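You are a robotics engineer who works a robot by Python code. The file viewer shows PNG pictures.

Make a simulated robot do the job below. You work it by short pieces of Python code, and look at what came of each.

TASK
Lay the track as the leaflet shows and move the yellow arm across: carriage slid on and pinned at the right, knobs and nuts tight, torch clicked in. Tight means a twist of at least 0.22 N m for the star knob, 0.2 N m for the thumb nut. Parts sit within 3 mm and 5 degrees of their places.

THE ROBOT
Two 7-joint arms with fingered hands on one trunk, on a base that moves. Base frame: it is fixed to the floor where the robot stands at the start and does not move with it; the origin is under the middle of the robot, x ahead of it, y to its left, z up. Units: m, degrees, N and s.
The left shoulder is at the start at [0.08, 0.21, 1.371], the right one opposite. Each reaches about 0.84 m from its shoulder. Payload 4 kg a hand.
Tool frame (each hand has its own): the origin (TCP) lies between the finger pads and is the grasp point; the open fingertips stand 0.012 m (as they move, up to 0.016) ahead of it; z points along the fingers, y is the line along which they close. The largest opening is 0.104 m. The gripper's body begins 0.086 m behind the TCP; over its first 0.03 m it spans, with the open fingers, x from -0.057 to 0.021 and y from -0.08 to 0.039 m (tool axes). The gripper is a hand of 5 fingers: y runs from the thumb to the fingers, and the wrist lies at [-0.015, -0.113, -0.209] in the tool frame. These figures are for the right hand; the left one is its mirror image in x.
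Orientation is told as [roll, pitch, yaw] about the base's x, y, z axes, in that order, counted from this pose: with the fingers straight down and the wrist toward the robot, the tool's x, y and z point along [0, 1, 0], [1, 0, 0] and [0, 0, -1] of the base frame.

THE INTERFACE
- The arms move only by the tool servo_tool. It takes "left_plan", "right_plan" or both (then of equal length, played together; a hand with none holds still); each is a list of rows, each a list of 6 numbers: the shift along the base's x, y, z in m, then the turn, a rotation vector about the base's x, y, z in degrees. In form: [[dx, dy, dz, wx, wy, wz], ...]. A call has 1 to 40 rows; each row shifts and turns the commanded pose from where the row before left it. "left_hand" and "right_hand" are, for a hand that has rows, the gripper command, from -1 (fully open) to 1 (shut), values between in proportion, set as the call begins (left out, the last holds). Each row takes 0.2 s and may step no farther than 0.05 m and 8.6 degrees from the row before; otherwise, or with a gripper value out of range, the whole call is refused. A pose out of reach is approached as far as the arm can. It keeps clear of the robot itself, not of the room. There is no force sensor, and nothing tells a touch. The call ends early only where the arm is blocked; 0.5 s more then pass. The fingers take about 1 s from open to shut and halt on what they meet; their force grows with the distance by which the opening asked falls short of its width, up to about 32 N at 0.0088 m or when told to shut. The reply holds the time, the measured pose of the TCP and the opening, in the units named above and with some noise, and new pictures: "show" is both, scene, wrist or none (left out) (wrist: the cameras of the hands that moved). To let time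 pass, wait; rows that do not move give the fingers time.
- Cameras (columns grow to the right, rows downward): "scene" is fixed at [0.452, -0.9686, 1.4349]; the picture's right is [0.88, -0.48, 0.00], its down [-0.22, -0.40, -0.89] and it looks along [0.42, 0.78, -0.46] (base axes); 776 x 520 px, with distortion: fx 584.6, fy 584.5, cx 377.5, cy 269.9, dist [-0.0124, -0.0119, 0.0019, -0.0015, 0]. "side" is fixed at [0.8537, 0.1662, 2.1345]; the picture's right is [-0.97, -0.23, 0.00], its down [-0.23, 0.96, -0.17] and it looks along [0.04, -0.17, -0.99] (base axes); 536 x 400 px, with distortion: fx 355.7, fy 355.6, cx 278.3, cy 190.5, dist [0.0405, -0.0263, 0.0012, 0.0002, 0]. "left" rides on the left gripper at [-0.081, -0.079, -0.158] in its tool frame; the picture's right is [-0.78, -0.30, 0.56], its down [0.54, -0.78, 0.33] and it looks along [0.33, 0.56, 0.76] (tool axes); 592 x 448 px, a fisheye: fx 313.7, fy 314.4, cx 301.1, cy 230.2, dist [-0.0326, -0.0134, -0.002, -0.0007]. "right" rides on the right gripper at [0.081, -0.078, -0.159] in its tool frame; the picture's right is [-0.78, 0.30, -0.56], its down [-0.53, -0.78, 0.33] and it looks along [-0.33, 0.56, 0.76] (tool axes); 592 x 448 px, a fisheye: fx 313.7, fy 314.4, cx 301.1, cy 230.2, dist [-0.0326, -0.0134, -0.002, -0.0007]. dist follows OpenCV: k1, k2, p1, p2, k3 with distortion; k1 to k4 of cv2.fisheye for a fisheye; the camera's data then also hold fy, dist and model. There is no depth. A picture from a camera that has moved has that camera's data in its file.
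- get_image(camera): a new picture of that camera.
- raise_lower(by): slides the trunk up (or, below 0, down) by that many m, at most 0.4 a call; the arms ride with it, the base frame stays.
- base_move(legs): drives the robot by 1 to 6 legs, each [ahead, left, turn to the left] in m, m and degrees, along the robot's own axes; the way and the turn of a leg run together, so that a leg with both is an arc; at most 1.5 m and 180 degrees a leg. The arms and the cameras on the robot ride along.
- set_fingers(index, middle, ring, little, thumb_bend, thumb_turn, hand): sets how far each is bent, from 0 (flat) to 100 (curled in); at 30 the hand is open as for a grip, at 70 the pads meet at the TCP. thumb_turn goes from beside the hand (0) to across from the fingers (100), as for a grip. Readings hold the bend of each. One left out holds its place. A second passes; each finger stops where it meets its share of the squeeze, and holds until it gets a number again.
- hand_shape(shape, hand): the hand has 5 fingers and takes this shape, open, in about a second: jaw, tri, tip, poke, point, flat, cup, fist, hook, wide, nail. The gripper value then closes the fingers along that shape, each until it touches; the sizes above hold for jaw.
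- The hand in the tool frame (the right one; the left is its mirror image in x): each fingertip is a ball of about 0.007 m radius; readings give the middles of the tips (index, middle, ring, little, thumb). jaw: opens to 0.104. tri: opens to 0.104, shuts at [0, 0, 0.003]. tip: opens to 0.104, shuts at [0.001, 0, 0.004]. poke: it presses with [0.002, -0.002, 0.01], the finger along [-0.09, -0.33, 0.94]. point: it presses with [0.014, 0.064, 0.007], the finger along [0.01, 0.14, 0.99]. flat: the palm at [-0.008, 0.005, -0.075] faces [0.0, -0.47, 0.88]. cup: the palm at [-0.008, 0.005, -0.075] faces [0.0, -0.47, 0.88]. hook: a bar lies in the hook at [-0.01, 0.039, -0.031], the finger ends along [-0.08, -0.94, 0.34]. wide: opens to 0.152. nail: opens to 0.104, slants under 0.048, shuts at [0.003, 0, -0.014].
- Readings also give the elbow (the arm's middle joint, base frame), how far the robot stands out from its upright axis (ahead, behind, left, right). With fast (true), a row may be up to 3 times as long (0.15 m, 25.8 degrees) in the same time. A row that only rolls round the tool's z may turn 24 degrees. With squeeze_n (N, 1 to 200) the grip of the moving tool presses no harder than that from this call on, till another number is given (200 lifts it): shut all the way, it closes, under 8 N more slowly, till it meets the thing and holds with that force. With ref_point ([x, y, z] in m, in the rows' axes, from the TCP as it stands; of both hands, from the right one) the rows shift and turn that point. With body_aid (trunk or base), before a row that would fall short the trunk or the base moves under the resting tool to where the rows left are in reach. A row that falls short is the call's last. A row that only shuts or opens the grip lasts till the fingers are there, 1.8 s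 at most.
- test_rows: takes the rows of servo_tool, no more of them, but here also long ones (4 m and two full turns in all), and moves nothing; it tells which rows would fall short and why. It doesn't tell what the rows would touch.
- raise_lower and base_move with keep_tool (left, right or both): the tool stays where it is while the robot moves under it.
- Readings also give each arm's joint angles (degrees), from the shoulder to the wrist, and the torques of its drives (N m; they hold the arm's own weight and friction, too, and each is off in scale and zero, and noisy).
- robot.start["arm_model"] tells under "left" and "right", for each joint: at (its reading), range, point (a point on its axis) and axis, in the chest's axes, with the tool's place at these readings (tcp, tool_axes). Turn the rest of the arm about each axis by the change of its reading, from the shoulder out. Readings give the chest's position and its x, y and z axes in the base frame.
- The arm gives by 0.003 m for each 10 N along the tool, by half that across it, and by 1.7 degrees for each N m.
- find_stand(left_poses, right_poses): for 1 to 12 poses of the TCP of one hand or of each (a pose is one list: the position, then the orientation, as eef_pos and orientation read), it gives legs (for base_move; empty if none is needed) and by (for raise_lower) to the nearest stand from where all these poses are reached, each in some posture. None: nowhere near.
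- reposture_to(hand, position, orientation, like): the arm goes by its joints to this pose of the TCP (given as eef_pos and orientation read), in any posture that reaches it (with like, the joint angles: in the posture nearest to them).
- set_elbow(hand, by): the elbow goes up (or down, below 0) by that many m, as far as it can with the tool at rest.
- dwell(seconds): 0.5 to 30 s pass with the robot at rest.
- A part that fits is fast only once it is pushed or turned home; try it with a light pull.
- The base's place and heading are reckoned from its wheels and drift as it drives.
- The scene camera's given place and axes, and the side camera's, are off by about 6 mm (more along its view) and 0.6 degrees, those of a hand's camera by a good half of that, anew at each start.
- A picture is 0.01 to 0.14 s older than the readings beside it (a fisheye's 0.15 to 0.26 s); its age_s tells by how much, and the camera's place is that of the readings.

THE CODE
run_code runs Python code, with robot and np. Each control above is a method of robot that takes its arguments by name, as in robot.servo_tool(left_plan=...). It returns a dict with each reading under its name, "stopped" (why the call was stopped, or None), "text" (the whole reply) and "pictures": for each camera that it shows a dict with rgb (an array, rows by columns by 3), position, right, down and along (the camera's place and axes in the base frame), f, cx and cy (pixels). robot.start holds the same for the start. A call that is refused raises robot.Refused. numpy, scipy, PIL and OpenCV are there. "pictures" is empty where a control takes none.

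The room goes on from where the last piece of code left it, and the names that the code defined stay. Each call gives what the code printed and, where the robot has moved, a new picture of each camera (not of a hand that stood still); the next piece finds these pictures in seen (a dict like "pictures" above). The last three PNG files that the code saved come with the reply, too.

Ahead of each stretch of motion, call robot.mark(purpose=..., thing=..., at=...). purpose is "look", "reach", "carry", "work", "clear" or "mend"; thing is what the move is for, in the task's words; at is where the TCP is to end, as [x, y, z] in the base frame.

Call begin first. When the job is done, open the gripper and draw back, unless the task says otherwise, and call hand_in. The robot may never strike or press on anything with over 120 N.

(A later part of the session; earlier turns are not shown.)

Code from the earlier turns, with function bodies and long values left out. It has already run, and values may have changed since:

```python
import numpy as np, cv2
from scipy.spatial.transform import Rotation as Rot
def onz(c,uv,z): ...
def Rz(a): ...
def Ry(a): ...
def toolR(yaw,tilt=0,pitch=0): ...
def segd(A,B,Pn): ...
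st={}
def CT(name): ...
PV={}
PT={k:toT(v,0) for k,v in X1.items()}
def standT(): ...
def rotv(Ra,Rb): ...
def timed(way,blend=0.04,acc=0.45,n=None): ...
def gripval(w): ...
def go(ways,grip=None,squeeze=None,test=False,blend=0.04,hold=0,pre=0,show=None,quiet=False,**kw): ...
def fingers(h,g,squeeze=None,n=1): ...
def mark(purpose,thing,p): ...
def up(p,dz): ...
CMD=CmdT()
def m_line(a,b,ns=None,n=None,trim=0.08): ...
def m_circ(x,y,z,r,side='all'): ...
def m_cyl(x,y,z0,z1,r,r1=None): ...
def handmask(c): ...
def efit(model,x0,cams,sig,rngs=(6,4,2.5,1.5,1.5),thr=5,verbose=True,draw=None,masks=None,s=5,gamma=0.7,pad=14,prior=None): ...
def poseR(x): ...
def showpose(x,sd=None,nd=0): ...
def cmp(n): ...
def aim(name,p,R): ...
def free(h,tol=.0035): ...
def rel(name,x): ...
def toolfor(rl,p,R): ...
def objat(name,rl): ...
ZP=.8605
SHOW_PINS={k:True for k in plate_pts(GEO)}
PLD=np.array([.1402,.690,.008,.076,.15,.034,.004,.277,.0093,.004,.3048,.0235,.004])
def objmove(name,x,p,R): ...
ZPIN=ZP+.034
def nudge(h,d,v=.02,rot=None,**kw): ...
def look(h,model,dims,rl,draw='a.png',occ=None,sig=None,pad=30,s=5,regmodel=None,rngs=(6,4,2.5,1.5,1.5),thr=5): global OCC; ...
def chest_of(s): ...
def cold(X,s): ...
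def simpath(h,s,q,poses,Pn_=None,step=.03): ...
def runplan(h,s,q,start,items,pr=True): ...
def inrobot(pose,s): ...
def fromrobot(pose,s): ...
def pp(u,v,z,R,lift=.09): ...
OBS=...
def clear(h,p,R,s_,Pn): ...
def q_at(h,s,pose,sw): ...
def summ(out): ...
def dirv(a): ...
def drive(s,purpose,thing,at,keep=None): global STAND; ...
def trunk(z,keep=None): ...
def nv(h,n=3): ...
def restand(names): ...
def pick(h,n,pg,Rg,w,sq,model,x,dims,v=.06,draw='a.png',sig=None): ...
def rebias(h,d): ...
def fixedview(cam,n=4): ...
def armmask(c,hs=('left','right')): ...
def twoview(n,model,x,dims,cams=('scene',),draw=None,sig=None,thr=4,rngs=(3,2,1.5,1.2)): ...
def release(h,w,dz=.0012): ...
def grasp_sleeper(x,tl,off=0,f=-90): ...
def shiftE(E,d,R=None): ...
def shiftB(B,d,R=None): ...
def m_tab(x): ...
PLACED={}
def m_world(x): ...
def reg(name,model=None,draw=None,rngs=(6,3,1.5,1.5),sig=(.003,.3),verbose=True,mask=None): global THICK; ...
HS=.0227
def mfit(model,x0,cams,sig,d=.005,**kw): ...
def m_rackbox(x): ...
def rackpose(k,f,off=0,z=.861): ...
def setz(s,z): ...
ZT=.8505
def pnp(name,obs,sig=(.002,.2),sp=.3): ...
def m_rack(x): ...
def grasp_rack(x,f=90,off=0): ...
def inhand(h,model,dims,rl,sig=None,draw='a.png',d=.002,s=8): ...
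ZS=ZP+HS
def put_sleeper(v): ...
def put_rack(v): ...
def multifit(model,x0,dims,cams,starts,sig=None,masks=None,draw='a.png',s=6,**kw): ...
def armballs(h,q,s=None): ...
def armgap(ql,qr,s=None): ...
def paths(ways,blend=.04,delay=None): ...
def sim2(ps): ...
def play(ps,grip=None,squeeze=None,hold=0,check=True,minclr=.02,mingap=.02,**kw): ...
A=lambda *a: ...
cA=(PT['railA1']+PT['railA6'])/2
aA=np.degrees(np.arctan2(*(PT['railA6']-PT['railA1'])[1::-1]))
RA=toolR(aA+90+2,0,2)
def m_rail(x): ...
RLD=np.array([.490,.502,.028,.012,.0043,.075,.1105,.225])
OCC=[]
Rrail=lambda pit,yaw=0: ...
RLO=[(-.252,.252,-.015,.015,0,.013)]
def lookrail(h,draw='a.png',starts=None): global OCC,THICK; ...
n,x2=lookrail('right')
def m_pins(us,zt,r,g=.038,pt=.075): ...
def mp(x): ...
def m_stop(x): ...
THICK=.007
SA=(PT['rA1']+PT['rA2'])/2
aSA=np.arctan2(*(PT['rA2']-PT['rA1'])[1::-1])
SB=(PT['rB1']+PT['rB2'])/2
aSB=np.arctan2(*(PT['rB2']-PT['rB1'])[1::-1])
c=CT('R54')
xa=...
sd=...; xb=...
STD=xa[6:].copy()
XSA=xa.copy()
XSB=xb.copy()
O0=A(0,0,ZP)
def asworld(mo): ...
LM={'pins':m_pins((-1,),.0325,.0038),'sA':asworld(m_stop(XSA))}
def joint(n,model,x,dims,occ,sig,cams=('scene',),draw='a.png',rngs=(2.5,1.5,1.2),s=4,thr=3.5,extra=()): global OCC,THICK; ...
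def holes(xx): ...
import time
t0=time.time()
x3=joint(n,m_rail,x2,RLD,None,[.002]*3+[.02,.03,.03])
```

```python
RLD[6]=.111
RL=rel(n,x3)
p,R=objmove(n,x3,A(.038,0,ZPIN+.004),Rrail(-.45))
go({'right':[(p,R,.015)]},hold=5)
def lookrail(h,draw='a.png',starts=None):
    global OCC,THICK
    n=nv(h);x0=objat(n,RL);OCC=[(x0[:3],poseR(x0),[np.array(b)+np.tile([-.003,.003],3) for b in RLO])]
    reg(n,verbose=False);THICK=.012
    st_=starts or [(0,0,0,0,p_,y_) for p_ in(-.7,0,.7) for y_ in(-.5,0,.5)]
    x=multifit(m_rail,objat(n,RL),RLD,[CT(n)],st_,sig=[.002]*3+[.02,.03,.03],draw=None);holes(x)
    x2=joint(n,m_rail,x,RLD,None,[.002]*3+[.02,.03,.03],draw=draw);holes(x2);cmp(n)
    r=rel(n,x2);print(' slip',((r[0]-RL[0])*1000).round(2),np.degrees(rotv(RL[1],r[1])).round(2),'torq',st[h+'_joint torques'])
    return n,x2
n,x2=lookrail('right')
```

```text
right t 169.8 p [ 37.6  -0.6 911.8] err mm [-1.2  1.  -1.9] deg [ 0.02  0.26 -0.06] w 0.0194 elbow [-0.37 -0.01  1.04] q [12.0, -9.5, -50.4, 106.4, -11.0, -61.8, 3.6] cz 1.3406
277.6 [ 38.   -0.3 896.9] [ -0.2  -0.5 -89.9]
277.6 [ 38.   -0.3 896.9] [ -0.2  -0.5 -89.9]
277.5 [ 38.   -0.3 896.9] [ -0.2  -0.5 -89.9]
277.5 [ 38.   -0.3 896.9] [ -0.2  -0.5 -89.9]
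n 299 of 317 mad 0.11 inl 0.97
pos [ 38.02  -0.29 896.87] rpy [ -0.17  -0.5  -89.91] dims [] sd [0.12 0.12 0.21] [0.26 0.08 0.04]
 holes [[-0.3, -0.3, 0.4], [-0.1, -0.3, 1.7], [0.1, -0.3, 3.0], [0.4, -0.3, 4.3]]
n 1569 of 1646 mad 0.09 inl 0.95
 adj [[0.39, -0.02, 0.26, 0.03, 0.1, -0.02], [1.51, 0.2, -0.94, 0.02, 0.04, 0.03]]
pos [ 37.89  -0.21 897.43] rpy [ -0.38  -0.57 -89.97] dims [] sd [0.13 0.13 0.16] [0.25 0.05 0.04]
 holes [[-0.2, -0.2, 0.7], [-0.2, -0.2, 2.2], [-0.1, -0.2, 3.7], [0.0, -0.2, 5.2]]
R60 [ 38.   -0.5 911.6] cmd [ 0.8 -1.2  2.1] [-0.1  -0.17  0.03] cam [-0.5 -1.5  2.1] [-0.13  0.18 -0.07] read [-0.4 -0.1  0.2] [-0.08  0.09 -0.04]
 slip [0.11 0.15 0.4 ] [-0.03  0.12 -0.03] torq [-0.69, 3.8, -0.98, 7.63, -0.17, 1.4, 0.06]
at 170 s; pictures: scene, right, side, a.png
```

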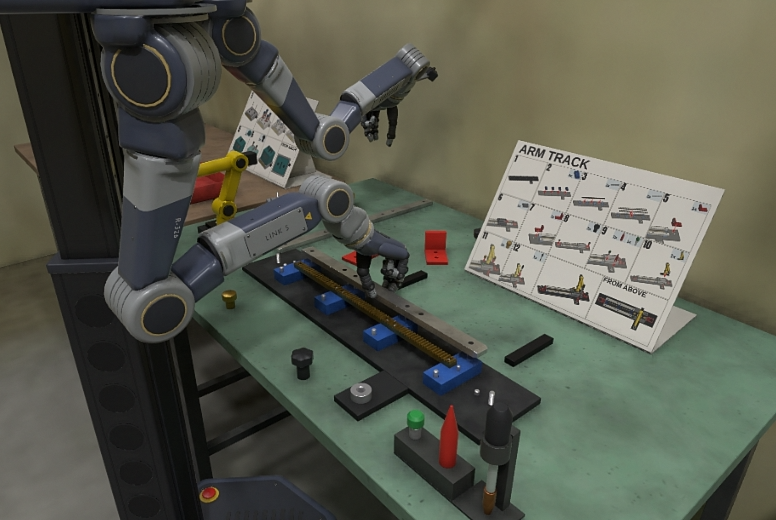

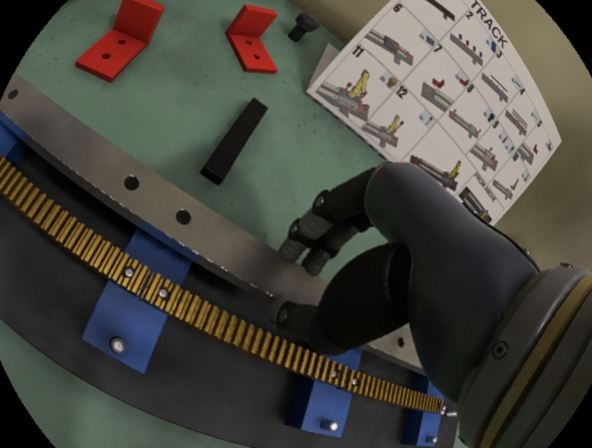

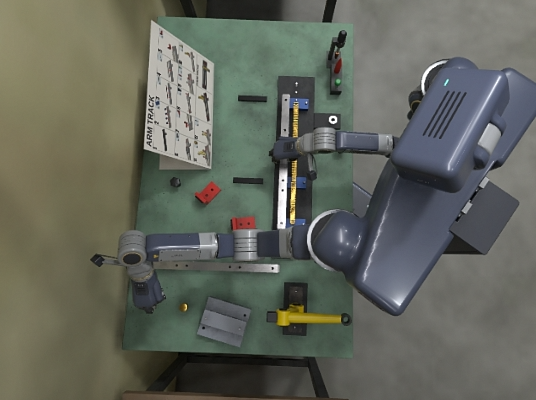

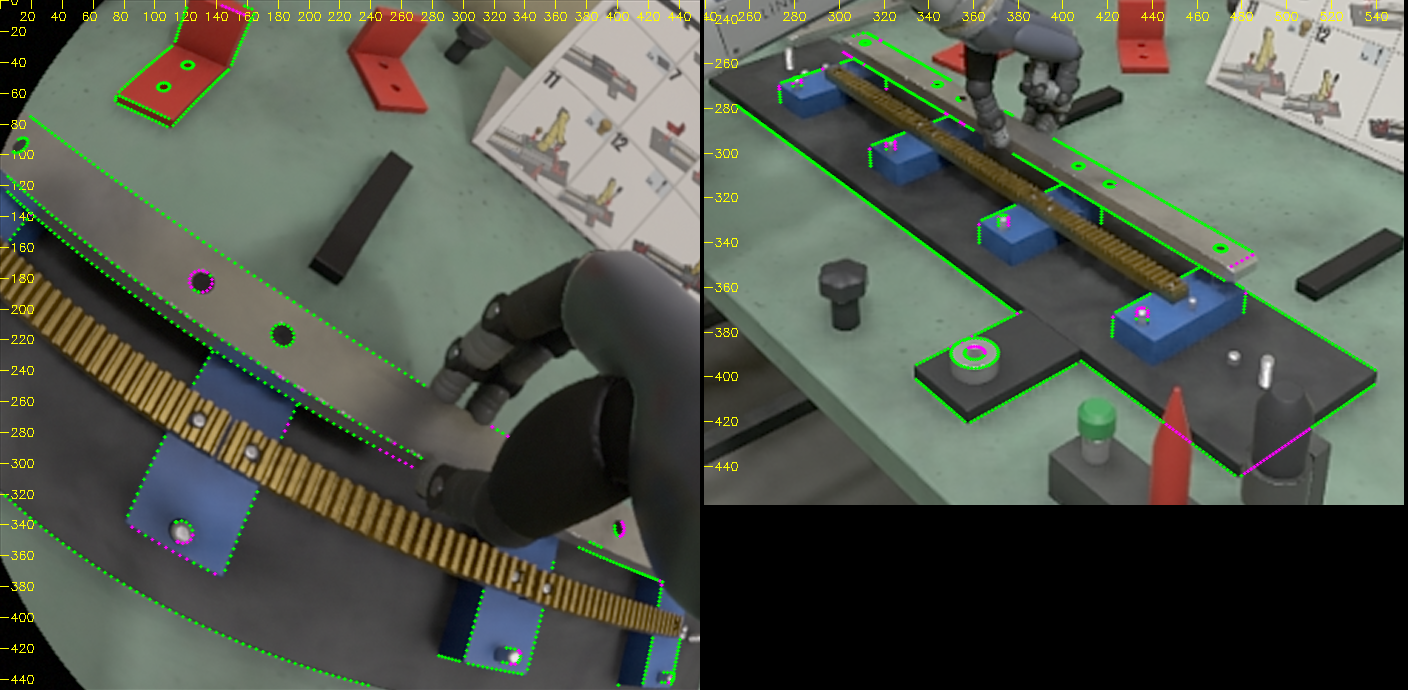

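```python
RLD[6]=.110
RL=rel(n,x2)
nudge('right',[0,.1,-8],v=.012,hold=3)
n,x2=lookrail('right')
```

```text
right t 171.3 p [ 38.4  -0.1 905.3] err mm [-0.4  1.4 -0.4] deg [ 0.02  0.26 -0.06] w 0.0194 elbow [-0.38 -0.01  1.05] q [12.0, -9.9, -50.0, 105.2, -11.1, -60.4, 3.5] cz 1.3406
284.9 [ 38.3   0.2 890.3] [ -0.1  -0.5 -90. ]
284.9 [ 38.3   0.2 890.3] [ -0.1  -0.5 -90. ]
284.9 [ 38.3   0.2 890.3] [ -0.1  -0.5 -90. ]
284.9 [ 38.3   0.2 890.3] [ -0.1  -0.5 -90. ]
n 307 of 318 mad 0.11 inl 0.98
pos [ 38.27   0.19 890.31] rpy [ -0.13  -0.5  -89.99] dims [] sd [0.12 0.09 0.21] [0.26 0.08 0.04]
 holes [[0.2, 0.2, -6.2], [0.3, 0.2, -4.8], [0.3, 0.2, -3.5], [0.3, 0.2, -2.2]]
n 1549 of 1610 mad 0.09 inl 0.96
 adj [[0.25, 0.04, 0.11, -0.01, 0.06, -0.01], [1.44, 0.0, -1.26, 0.04, 0.02, 0.04]]
pos [ 38.18   0.19 890.73] rpy [ -0.39  -0.65 -90.04] dims [] sd [0.13 0.11 0.16] [0.25 0.05 0.04]
 holes [[0.3, 0.2, -6.3], [0.2, 0.2, -4.6], [0.1, 0.2, -2.9], [0.0, 0.2, -1.2]]
R61 [ 38.4  -0.1 904.6] cmd [ 0.4 -1.4  1.2] [-0.07 -0.08  0.  ] cam [-0.8 -0.5  1.1] [-0.13  0.28  0.05] read [-0.  -0.   0.7] [-0.05  0.18 -0.06]
 slip [ 0.03 -0.11 -0.31] [ 0.11 -0.05  0.1 ] torq [-0.64, 3.62, -0.88, 7.79, -0.16, 1.37, 0.08]
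at 171 s; pictures: scene, right, side, a.png
```

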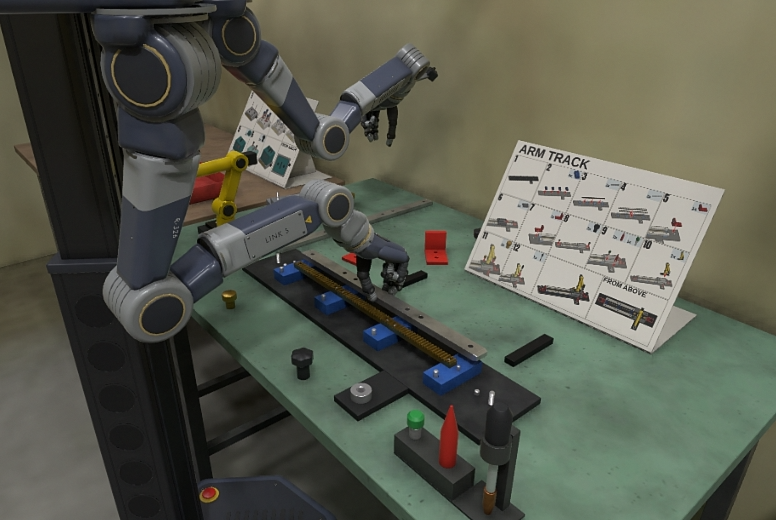

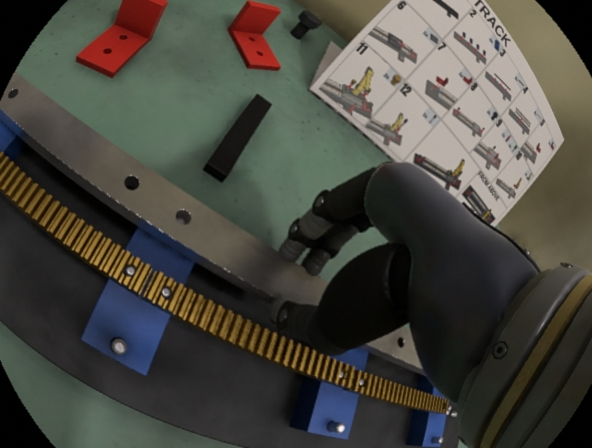

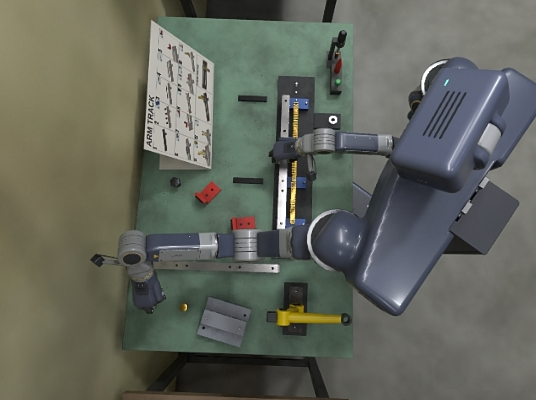

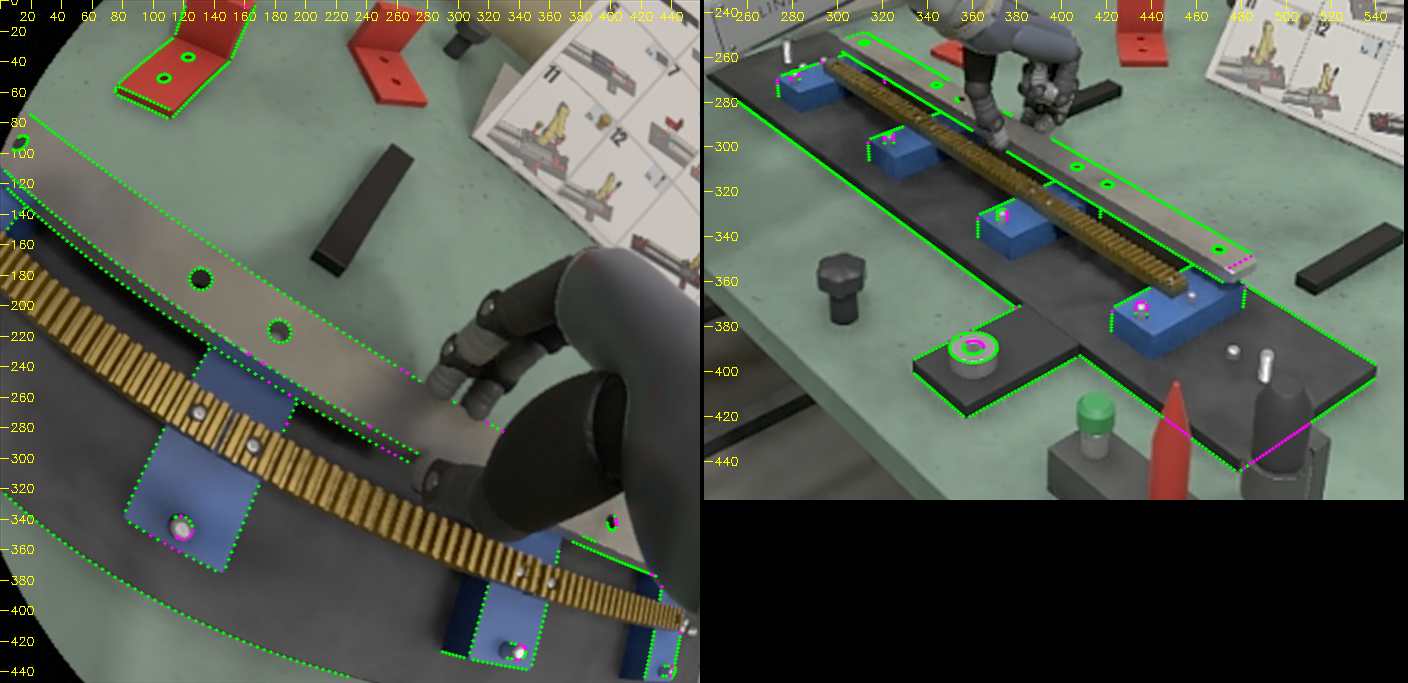

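```python
RL=rel(n,x2)
nudge('right',[-.1,-.1,-8.6],v=.015,rot=[.45,0,0],hold=3)
n,x2=lookrail('right');print(st['right_fingertips'],st['right_bend'])
```

```text
right t 172.6 p [ 38.8  -0.8 897.7] err mm [0.2 0.8 0.6] deg [-0.14 -0.05  0.05] w 0.0198 elbow [-0.38 -0.01  1.04] q [15.0, -11.2, -51.4, 104.1, -10.8, -58.2, 1.6] cz 1.3407
275.8 [ 38.5   0.3 883.3] [  0.9  -0.  -90. ]
275.8 [ 38.5   0.3 883.3] [  0.9  -0.  -90. ]
275.8 [ 38.5   0.3 883.3] [  0.9  -0.  -90. ]
275.8 [ 38.5   0.3 883.3] [  0.9  -0.  -90. ]
n 300 of 314 mad 0.11 inl 0.97
pos [ 38.52   0.33 883.26] rpy [  0.92  -0.03 -89.98] dims [] sd [0.11 0.1  0.2 ] [0.26 0.08 0.04]
 holes [[0.4, 0.3, -11.4], [0.5, 0.3, -11.3], [0.5, 0.3, -11.2], [0.6, 0.3, -11.1]]
n 1488 of 1543 mad 0.09 inl 0.94
 adj [[0.62, -0.01, 0.29, 0.03, 0.16, -0.03], [1.45, 0.24, -0.88, 0.01, 0.04, 0.03]]
pos [ 38.44   0.35 883.61] rpy [  0.46  -0.05 -90.03] dims [] sd [0.12 0.11 0.16] [0.25 0.05 0.04]
 holes [[0.6, 0.4, -11.1], [0.5, 0.4, -11.0], [0.4, 0.4, -10.8], [0.3, 0.4, -10.7]]
R62 [ 38.7  -0.3 897.2] cmd [ 0.  -1.4 -0.1] [0.03 0.22 0.04] cam [-1.3  0.2  0.7] [0.02 0.19 0.02] read [ 0.2 -0.6  0.5] [-0.11  0.17  0.08]
 slip [ 0.23 -0.09 -0.26] [-0.55  0.27 -0.04] torq [-0.62, 2.73, -1.05, 5.59, -0.1, 0.83, 0.05]
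[[0.0075, 0.0163, 0.0043], [-0.0081, 0.0169, 0.0035], [-0.0258, -0.0036, -0.0658], [-0.0372, -0.005, -0.0709], [-0.0004, -0.0202, 0.0036]] [63.0, 63.0, 100.0, 100.0, 60.0, 100.0]
at 173 s; pictures: scene, right, side, a.png
```

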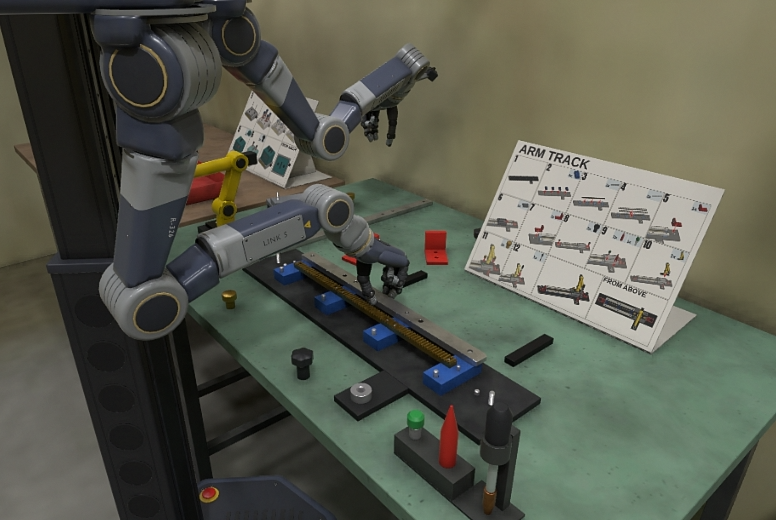

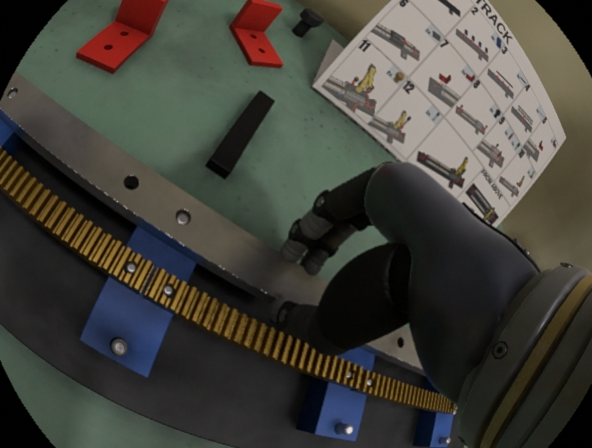

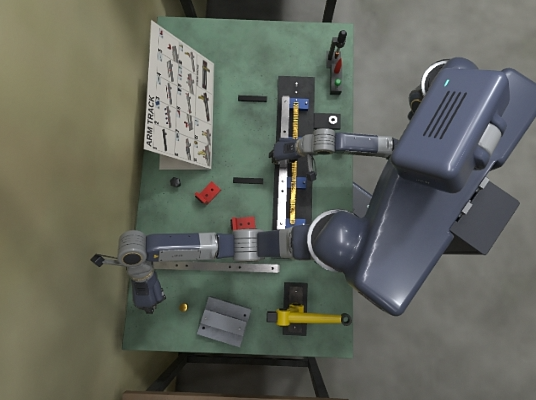

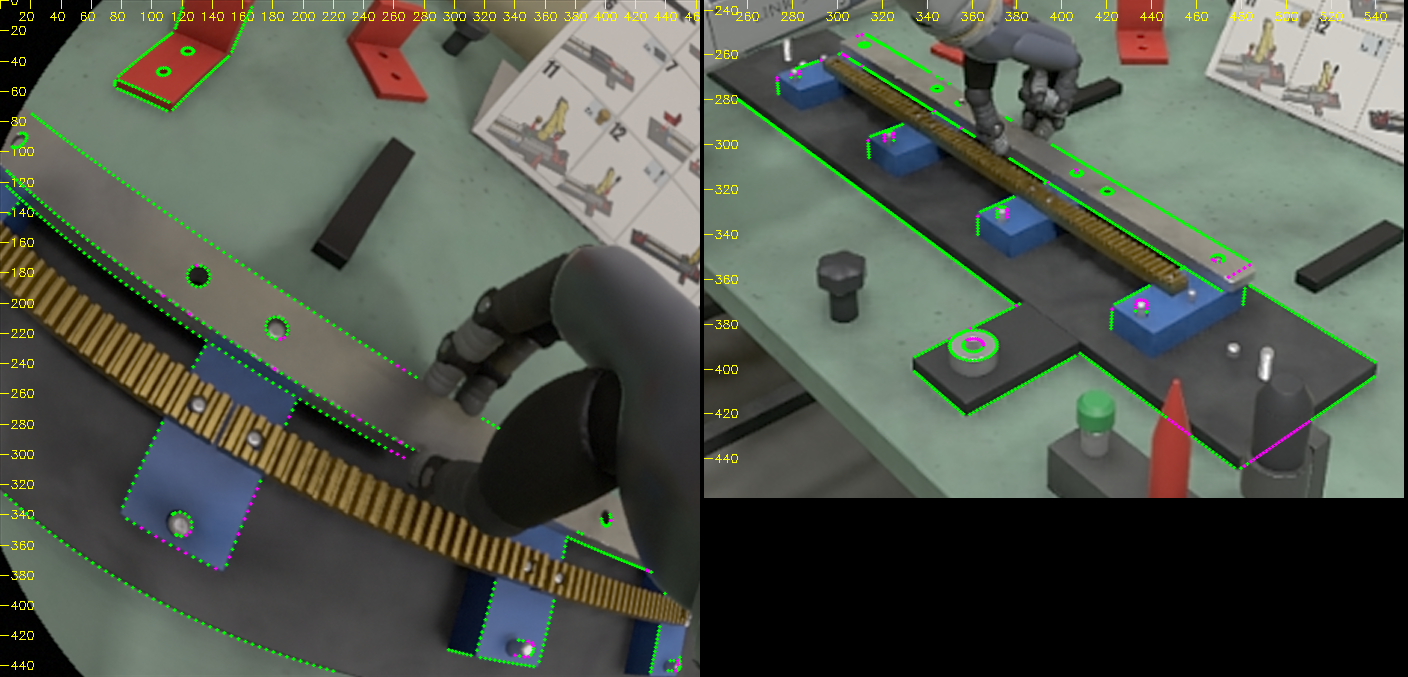

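```python
mark('clear','rail',up(CMD['right'][0],.05))
p,R=CMD['right'];go({'right':[(p+[.0018,0,.002],R,.02)]},grip={'right':gripval(.033)},squeeze=200,hold=1)
print(st['right_fingertips'])
def put_rail(u):
    mo=m_rail(np.r_[u,0,ZS,0,0,-np.pi/2,RLD]);E=[e for e in mo[2] if e[0]=='L' or abs(abs(e[1][0])-.110)<1e-3]
    PLACED['rail%g'%u]=(shiftE(E,mo[0]-O0,mo[1]),[(u-.014,u+.014,-.251,.251,HS,HS+.012)])
put_rail(.038)
print(robot.start['text'][:1500])
sc=fixedview('scene');print(sc['position'])
def seenby(c,X,B):
    d=c['position']-X;t=np.clip(((B[:,:3]-X)@d)/(d@d),0,1);return (np.linalg.norm(X+t[:,None]*d-B[:,:3],axis=1)-B[:,3]).min()
ql=q_at('left',standT(),(A(-.038,0,.91),toolR(2,0,2)),10) if False else None
WLs=[CMD['left'],(A(cA[0],cA[1],.9),RA),(A(cA[0],cA[1],.94),RA),(A(.1,.1,.94),toolR(30,0,2)),(A(-.038,0,.91),toolR(2,0,2))]
ql,r_=simpath('left',standT(),st['left_joint angles'],WLs);print(ql.round(),r_)
for pk in[(.12,-.25,1.05,0),(.15,-.33,1.05,-20),(.05,-.38,1.1,-30),(.2,-.2,1.02,0),(-.057,-.378,1.155,-35),(.1,-.4,1.0,-20),(.1,-.3,1.15,-20)]:
    qr,r_=simpath('right',standT(),st['right_joint angles'],[CMD['right'],(up(CMD['right'][0],.06),CMD['right'][1]),(A(*pk[:3]),toolR(pk[3],0,0))])
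    B=armballs('right',qr);print(pk,r_,'gap',np.round(armgap(ql,qr),3),'vis',[round(seenby(sc,A(-.038,v,.9),B),3) for v in(.225,.075,-.075,-.225)])
```

```text
right t 173.5 p [ 40.3  -0.4 897.9] err mm [-0.1  1.2 -1.2] deg [-0.14  0.05  0.05] w 0.0315 elbow [-0.38 -0.01  1.05] q [15.0, -10.7, -51.7, 103.9, -10.7, -58.4, 2.1] cz 1.3407
[[0.0083, 0.0221, 0.0043], [-0.008, 0.0216, 0.0035], [-0.026, -0.0049, -0.0648], [-0.0368, -0.0064, -0.0703], [-0.0001, -0.0252, 0.0032]]
t: 0.0
left_eef_pos: [0.4555, 0.1715, 1.162]
left_orientation: [0.0, 0.0, 0.0]
left_width: 0.1038
left_shape: jaw
left_bend: [30.0, 30.0, 30.0, 30.0, 30.0, 97.0]
left_fingertips: [[-0.0066, 0.0584, 0.0026], [0.011, 0.0583, 0.0039], [0.0274, 0.0599, 0.0003], [0.0427, 0.057, -0.0186], [0.0003, -0.0583, 0.0023]]
left_joint angles: [-4.1, 29.9, -1.1, 121.1, -2.9, -114.0, 3.2]
left_joint torques: [0.2, 8.77, -0.19, 2.26, -0.09, 0.9, -0.07]
left_elbow: [0.2117, 0.2007, 1.1011]
right_eef_pos: [0.5163, -0.1588, 1.1845]
right_orientation: [0.1, 0.0, 0.0]
right_width: 0.1033
right_shape: jaw
right_bend: [30.0, 30.0, 30.0, 30.0, 30.0, 97.0]
right_fingertips: [[0.0061, 0.0579, 0.0031], [-0.011, 0.0591, 0.0039], [-0.0278, 0.0594, 0.0001], [-0.043, 0.0576, -0.019], [-0.0003, -0.0591, 0.0018]]
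right_joint angles: [26.3, 49.5, -41.8, 107.7, 22.7, -107.2, 29.4]
right_joint torques: [-0.78, 12.1, 2.48, 2.42, -0.49, 0.8, 0.02]
right_elbow: [0.2682, -0.3192, 1.1636]
trunk travel left (down, up): [-0.746, 0.094]
robot x, y, heading: [0.0005, -0.0018, -0.3]
stands out: [0.591, 0.27, 0.279, 0.387]
chest position: [0.0028, 0.0003, 1.3705]
chest axes: [[1.0, 0.0, -0.0026], [0.0, 1.0, 0.0002], [0.0026, -0.0002, 1.0]]
[-0.5676 -0.7244  1.4381]
[ -23.    8.  -52.   96.  -33. -112.  102.] {'clr': 72, 'col': 104, 'mg': 2, 'j': 6, 'q4': 67, 'err': np.float64(0.0)}
(0.12, -0.25, 1.05, 0) {'clr': 108, 'col': 94, 'mg': 32, 'j': 6, 'q4': 88, 'err': np.float64(0.0)} gap [0.08 5.   2.  ] vis [np.float64(-0.046), np.float64(-0.042), np.float64(0.029), np.float64(0.116)]
(0.15, -0.33, 1.05, -20) {'clr': 108, 'col': 94, 'mg': 34, 'j': 4, 'q4': 75, 'err': np.float64(0.0)} gap [0.086 5.    1.   ] vis [np.float64(-0.016), np.float64(-0.029), np.float64(0.02), np.float64(0.103)]
(0.05, -0.38, 1.1, -30) {'clr': 111, 'col': 94, 'mg': 23, 'j': 6, 'q4': 90, 'err': np.float64(0.0)} gap [0.106 5.    1.   ] vis [np.float64(-0.047), np.float64(-0.044), np.float64(0.024), np.float64(0.106)]
(0.2, -0.2, 1.02, 0) {'clr': 106, 'col': 94, 'mg': 34, 'j': 4, 'q4': 73, 'err': np.float64(0.0)} gap [0.057 5.    1.   ] vis [np.float64(-0.003), np.float64(-0.015), np.float64(0.03), np.float64(0.112)]
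(-0.057, -0.378, 1.155, -35) {'clr': 113, 'col': 94, 'mg': 6, 'j': 6, 'q4': 106, 'err': np.float64(0.0)} gap [0.125 5.    1.   ] vis [np.float64(-0.047), np.float64(-0.025), np.float64(0.037), np.float64(0.116)]
(0.1, -0.4, 1.0, -20) {'clr': 111, 'col': 94, 'mg': 34, 'j': 4, 'q4': 69, 'err': np.float64(0.0)} gap [0.099 5.    1.   ] vis [np.float64(-0.046), np.float64(-0.044), np.float64(0.014), np.float64(0.082)]
(0.1, -0.3, 1.15, -20) {'clr': 107, 'col': 94, 'mg': 17, 'j': 6, 'q4': 92, 'err': np.float64(0.0)} gap [0.099 5.    1.   ] vis [np.float64(-0.003), np.float64(-0.015), np.float64(0.021), np.float64(0.098)]
at 173 s; pictures: scene, right, side
```

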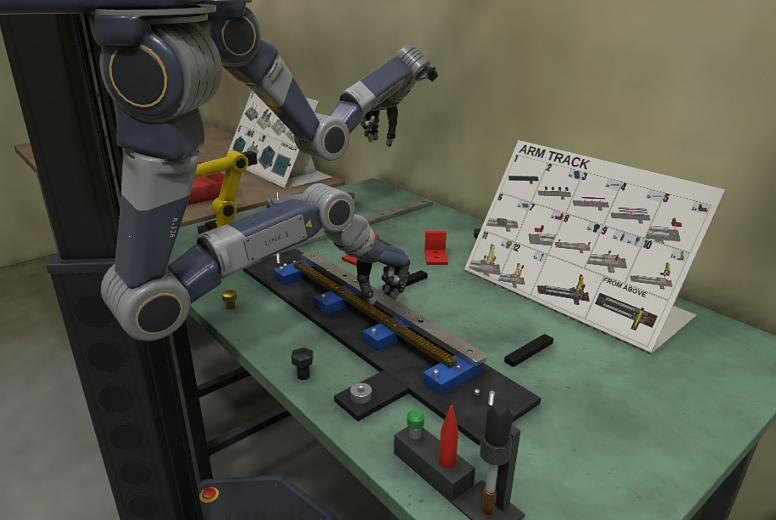

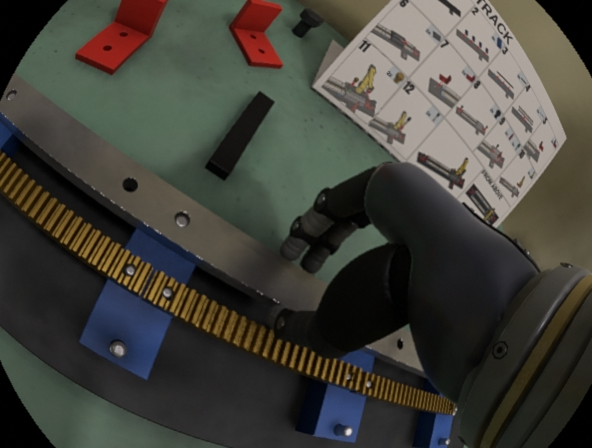

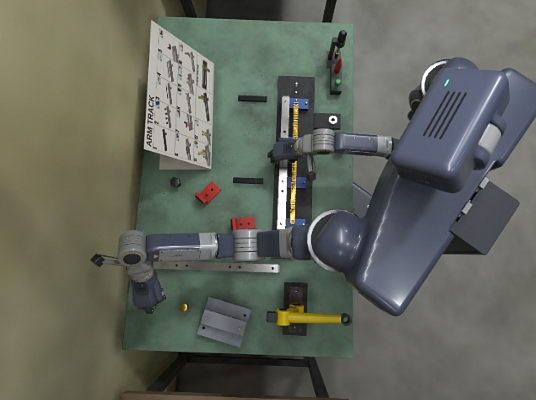

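```python
trunk(1.385)
RA=toolR(aA+90+1.6,0,2)
mark('reach','rail',A(cA[0],cA[1],ZT+.011))
p0,R0=CMD['right']
ps=paths({'left':[(A(cA[0]+.01,cA[1]+.003,.95),RA,.2,.04),(A(cA[0]+.002,cA[1],.897),RA,.1)],'right':[(A(.2,-.2,1.03),toolR(0,0,2),.2)]})
play(ps,hold=3)
n=nv('left');OCC=[];THICK=.012
x,sd=mfit(m_rail,np.r_[cA[0]-.003,cA[1],ZT,0,0,np.radians(aA),RLD],[CT(n)],[.005]*3+[0,.005,.02]+[0]*8,d=.003,draw='a.png',s=4);showpose(x[:6],sd);cmp(n)
```

```text
chest [0.5815, -0.0398, 1.3843] [array([ 0.0011, -0.0008,  0.    ]), array([ 0.0001,  0.0012, -0.0023])]
 sim: min clr 0.063 at row 0 elbow [0.12 0.31 1.16] | min margin 10 at 0 [  38.   45.    1.   66.  -41. -105.   76.] | max err 0.0001 | end [ 30.  15.  -1.  73. -39. -94.  97.] [-0.02  0.29  1.09]
 sim: min clr 0.146 at row 3 elbow [-0.29 -0.1   1.09] | min margin 44 at 0 [ 15.  -7. -51. 103.  -8. -60.   2.] | max err 0.0001 | end [ 13.  40. -42.  73.  31. -65.  -7.] [-0.21 -0.19  1.15]
 rows 9 arm gap 0.189 at 1 (np.int64(1), np.int64(5)) end 0.27
left t 177.7 p [289.6 380.  898.6] err mm [-0.8 -0.6  1.6] deg [-0.11  0.2   0.07] w 0.0447 elbow [-0.02  0.29  1.09] q [28.8, 15.2, 0.6, 73.9, -38.7, -94.2, 96.4] cz 1.3832
right t 177.7 p [ 200.  -201.1 1029. ] err mm [-0.  -1.1 -1. ] deg [ 0.    0.1  -0.06] w 0.0342 elbow [-0.21 -0.19  1.14] q [12.6, 40.1, -42.0, 73.5, 30.6, -65.1, -6.6] cz 1.3832
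n 303 of 346 mad 0.1 inl 0.96
pos [285.7  381.37 850.83] rpy [0.   0.33 0.56] dims [] sd [0.11 0.26 0.58] [0.   0.17 0.08]
L63 [289.8 379.3 897.6] cmd [ 0.6  1.4 -0.6] [ 0.13 -0.43 -0.25] cam [ 0. -0.  0.] [-0. -0.  0.] read [-0.2  0.8  1. ] [ 0.03 -0.23 -0.18]
at 178 s; pictures: scene, right, left, side, a.png
```

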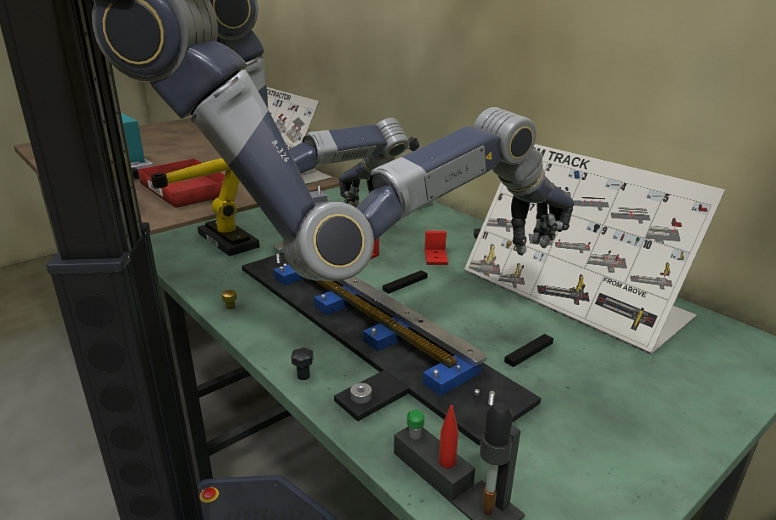

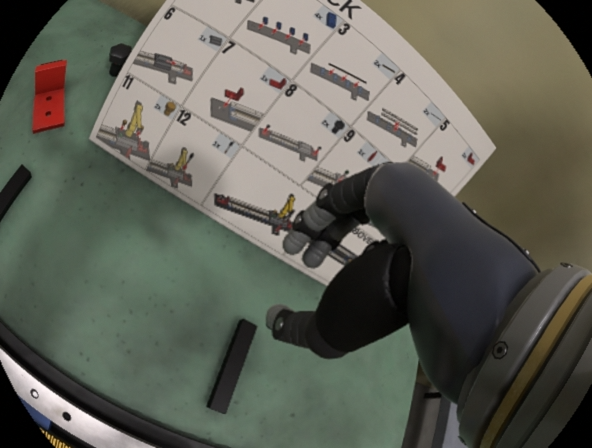

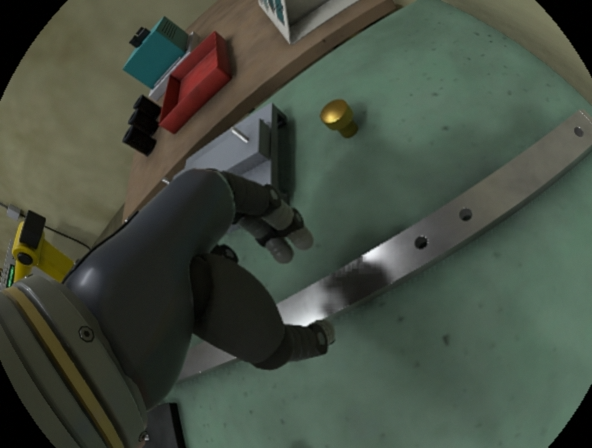

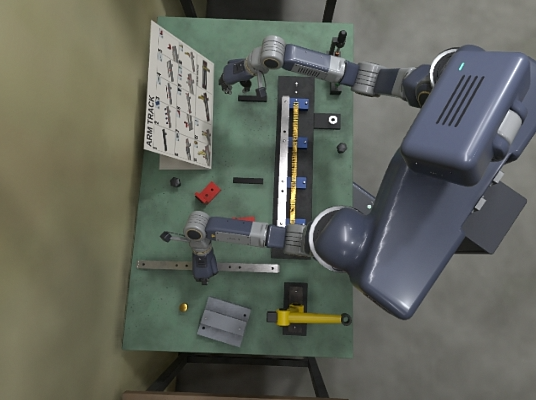

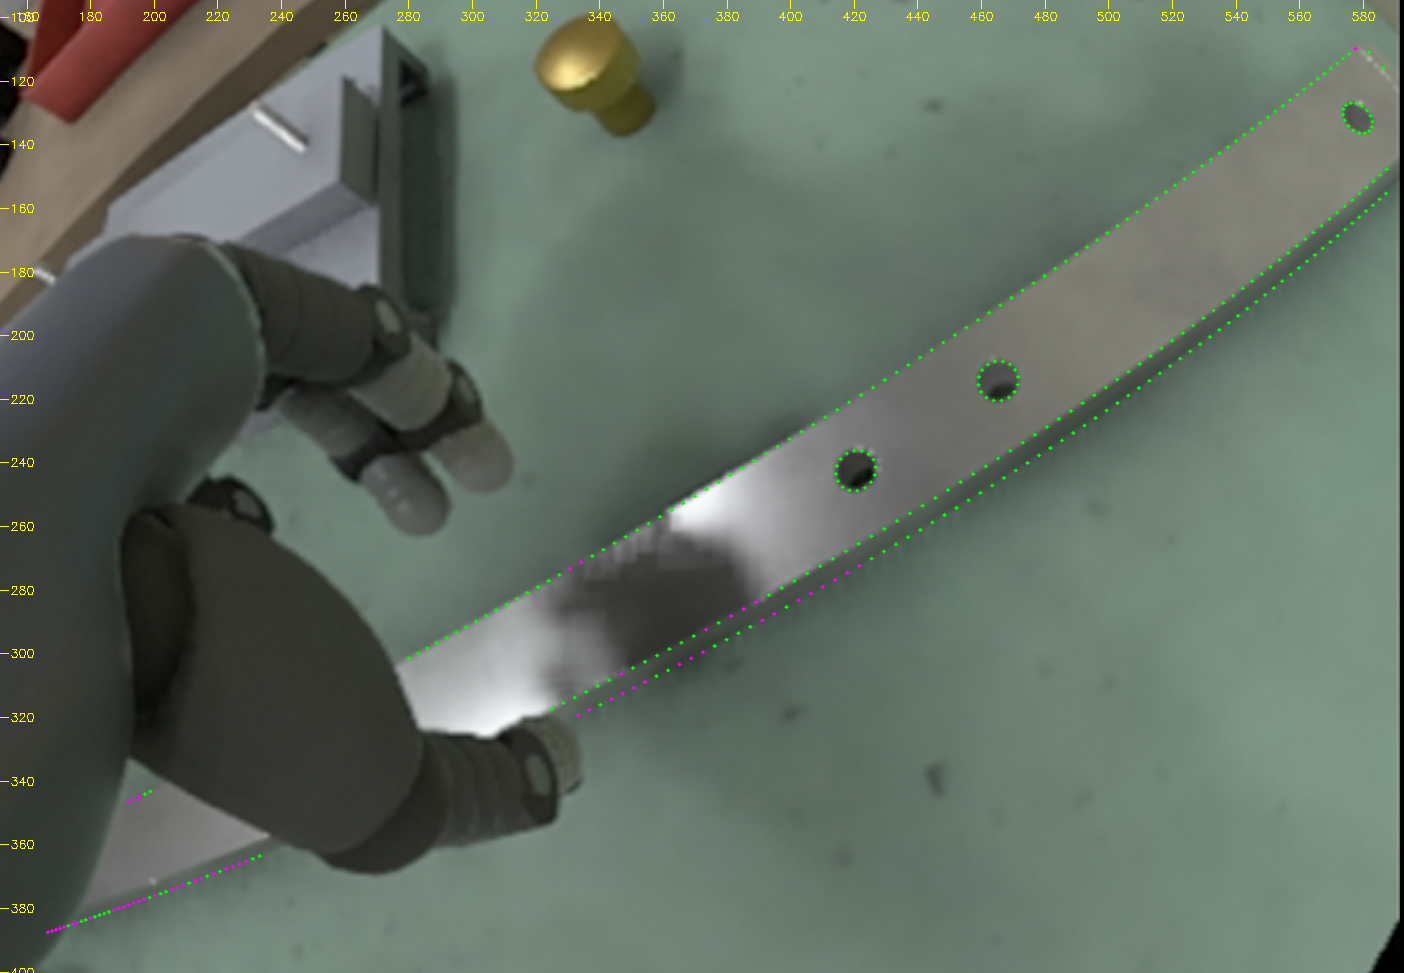

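```python
a=np.degrees(x[5]);Rg=toolR(a+90+1.6,0,2);pg=np.r_[x[:2],x[2]+.011]+.0002*dirv(a)
p,R=aim(n,pg,Rg);print(p);p[2]=min(max(p[2],ZT+.0100),ZT+.0110)
go({'left':[(up(p,.018),R,.08,.01),(p,R,.05)]},hold=1)
log0=dict(st)
if free('left'):
    fingers('left',1,26)
    m=nv('left');PV[m]=PV.get(n,np.zeros(6)).copy();THICK=.012
    xx=multifit(m_rail,x,RLD,[CT(m)],[(a_,b,0,0,0,0) for a_ in(-2,0,2) for b in(-2,0,2)],sig=[.002]*3+[.01,.01,.02],s=4)
    RLA=rel(m,xx);print(RLA)
```

```text
[0.2865 0.3828 0.8613]
left t 179.0 p [285.8 381.6 862.7] err mm [-0.7 -1.2  1.4] deg [-0.22  0.03  0.1 ] w 0.0452 elbow [-0.03  0.29  1.09] q [28.9, 14.2, 1.0, 68.3, -38.8, -88.3, 100.6] cz 1.3832
left t 180.9 p [286.2 381.4 862.4] err mm [-0.3 -1.4  1.1] deg [-0.22  0.03  0.  ] w 0.0216 elbow [-0.03  0.29  1.09] q [28.9, 14.2, 0.9, 68.3, -38.8, -88.3, 100.6] cz 1.3832
[63.0, 63.0, 99.0, 100.0, 60.0, 100.0] [[-0.0086, 0.0164, 0.004], [0.0096, 0.0168, 0.0028], [0.0254, -0.007, -0.0614], [0.0361, -0.008, -0.067], [0.0003, -0.0199, 0.0026]]
240.2 [286.  379.6 849.2] [0.3 0.  0.4]
239.9 [286.  379.5 849.3] [0.3 0.  0.4]
239.2 [286.  379.6 849.2] [0.3 0.  0.4]
239.1 [286.  379.5 849.3] [0.3 0.  0.4]
n 271 of 297 mad 0.11 inl 0.98
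pos [286.03 379.59 849.21] rpy [0.35 0.01 0.37] dims [] sd [0.1  0.14 0.24] [0.26 0.09 0.05]
(array([ 0.0013, -0.0007,  0.0127]), array([[-0.9996, -0.0276, -0.0049],
       [-0.0277,  0.9993,  0.0267],
       [ 0.0042,  0.0268, -0.9996]]))
at 181 s; pictures: scene, left, side, a.png
```

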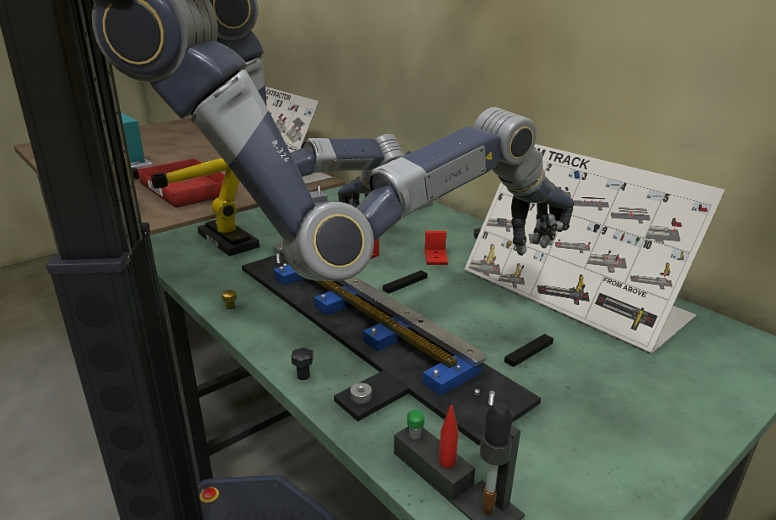

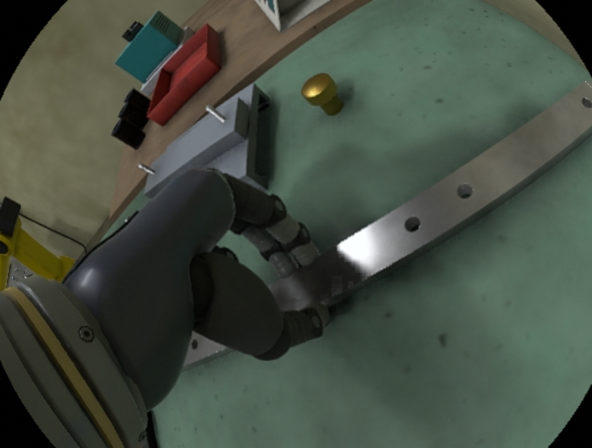

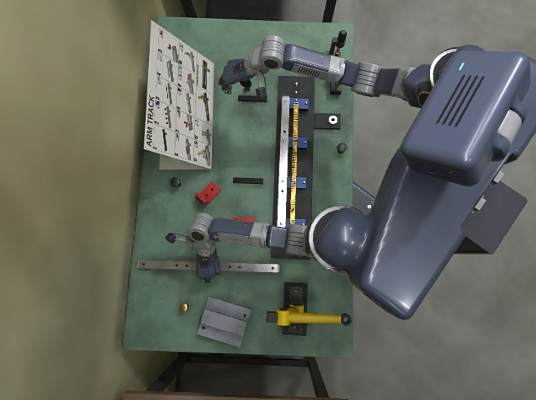

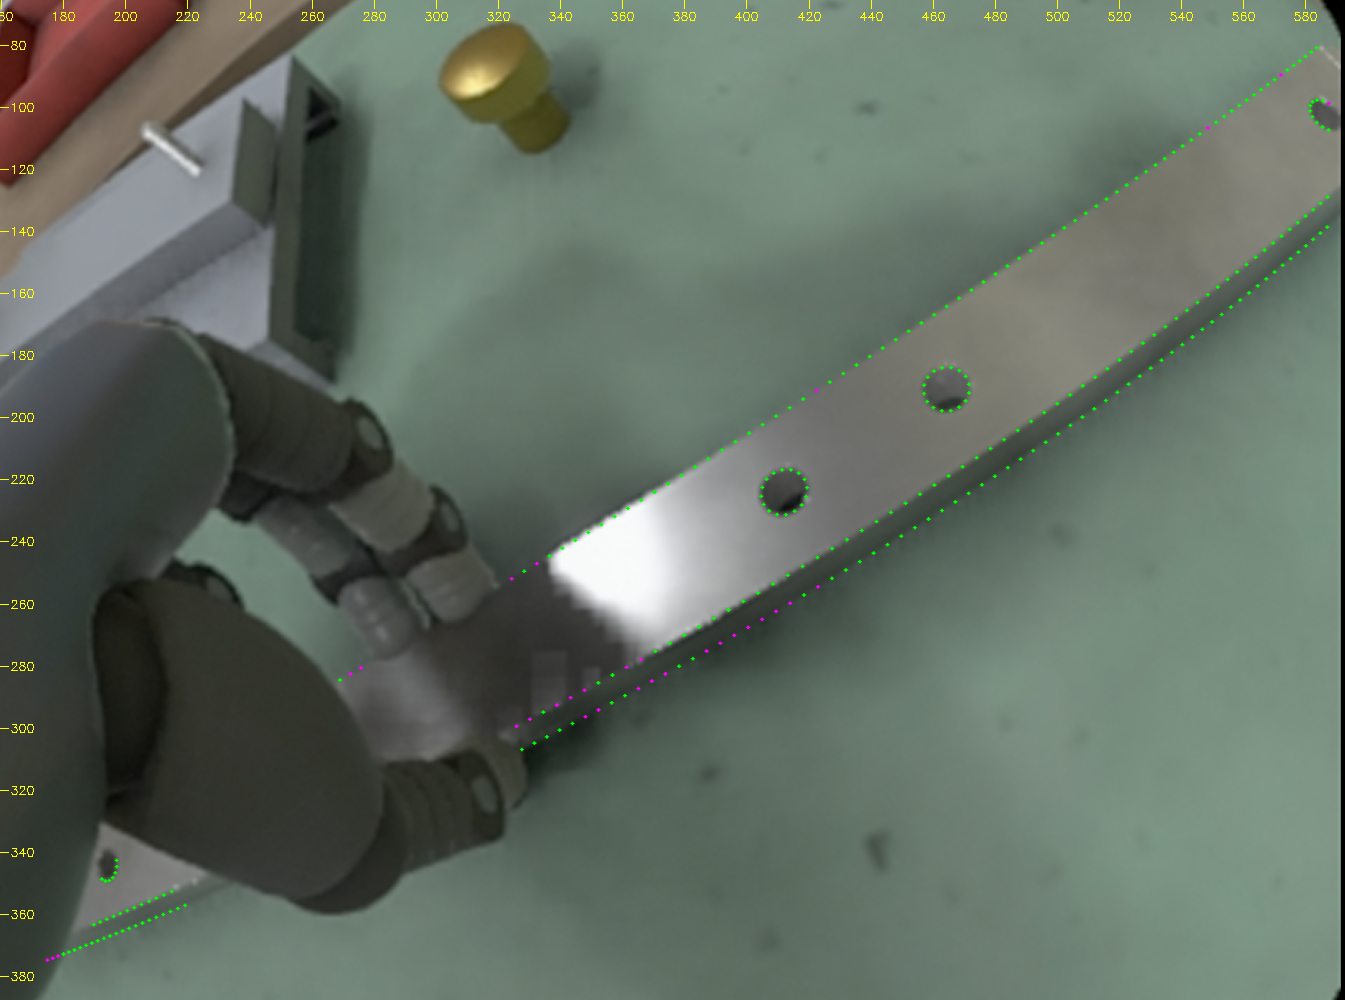

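```python
RL=RLA
mark('carry','rail',A(-.038,0,ZS+.013))
p0,R0=CMD['left']
go({'left':[(up(p0,.006),R0,.03,.003),(up(p0,.06),R0,.08)]},hold=3)
m=nv('left');PV[m]=PV.get(n,np.zeros(6)).copy()
xx=multifit(m_rail,objat(m,RL),RLD,[CT(m)],[(0,0,0,0,p_,y_) for p_ in(-2,-1,0,1,2) for y_ in(-1,0,1)],sig=[.002]*3+[.03,.03,.03],s=4,draw=None)
r=rel(m,xx);print(((r[0]-RL[0])*1000).round(1),np.degrees(rotv(RL[1],r[1])).round(2));RL=r
Rr=lambda a,pit=0:Rz(np.radians(a))@Ry(np.radians(pit))
pt,Rt=toolfor(RL,A(-.038,0,ZPIN+.010),Rr(-90,.4))
W=[toolfor(RL,A(.15,.31,.928),Rr(-14))+(.16,.07),toolfor(RL,A(.03,.18,.928),Rr(-54))+(.16,.07),(up(pt,.018),Rt,.16,.016),(pt,Rt,.05)]
ps={'left':timed([CMD['left']]+W,acc=.22)}
print(sim2(ps))
Pn_=np.vstack(list(OBS.values()))
for k,P in OBS.items():
    print(k,round(min(segd(p+R@RL[0]+R@RL[1]@[-.251,0,0],p+R@RL[0]+R@RL[1]@[.251,0,0],P)[0] for p,R in ps['left'])-.015,3),end='; ')
print([np.round([p+R@RL[0]+R@RL[1]@[s*.251,0,0] for s in(-1,1)],3).tolist() for p,R in ps['left'][::3]])
```

```text
left t 182.9 p [287.2 381.4 921.3] err mm [ 0.7 -1.4  0. ] deg [-0.23  0.13  0.11] w 0.0203 elbow [-0.02  0.29  1.09] q [28.6, 14.6, 1.2, 79.1, -39.2, -97.1, 93.6] cz 1.3832
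230.9 [286.9 381.3 907.9] [ 0.7 -0.6  2. ]
230.9 [286.9 381.3 907.9] [ 0.7 -0.6  2. ]
230.9 [286.9 381.3 907.9] [ 0.7 -0.6  2. ]
230.9 [286.9 381.3 907.9] [ 0.7 -0.6  2. ]
n 278 of 327 mad 0.13 inl 0.94
pos [286.95 381.32 907.86] rpy [ 0.76 -0.64  2.  ] dims [] sd [0.1  0.12 0.2 ] [0.3  0.07 0.04]
[0.1 0.2 0.6] [-0.42 -0.62 -1.51]
 sim: min clr 0.066 at row 13 elbow [-0.17  0.38  1.11] | min margin 5 at 18 [ -12.    7.  -63.   94.  -31. -110.  102.] | max err 0.0001 | end [ -12.    7.  -63.   91.  -31. -106.  104.] [-0.05  0.29  1.08]
 rows 21 arm gap 0.053 at 18 (np.int64(5), np.int64(2)) end 0.058
(np.float64(0.06636767705657615), np.float64(9.969163510942236e-05), np.float64(0.05317131528228357))
yellow 0.097; leaf 0.053; torch 0.175; spike 0.13; wall 0.026; [[[0.034, 0.375, 0.904], [0.536, 0.391, 0.911]], [[-0.013, 0.373, 0.913], [0.488, 0.341, 0.917]], [[-0.084, 0.375, 0.925], [0.402, 0.245, 0.926]], [[-0.117, 0.385, 0.928], [0.306, 0.116, 0.928]], [[-0.117, 0.381, 0.928], [0.201, -0.007, 0.928]], [[-0.089, 0.34, 0.926], [0.093, -0.128, 0.925]], [[-0.049, 0.273, 0.925], [-0.01, -0.228, 0.922]], [[-0.038, 0.251, 0.906], [-0.038, -0.251, 0.903]]]
at 183 s; pictures: scene, left, side
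```

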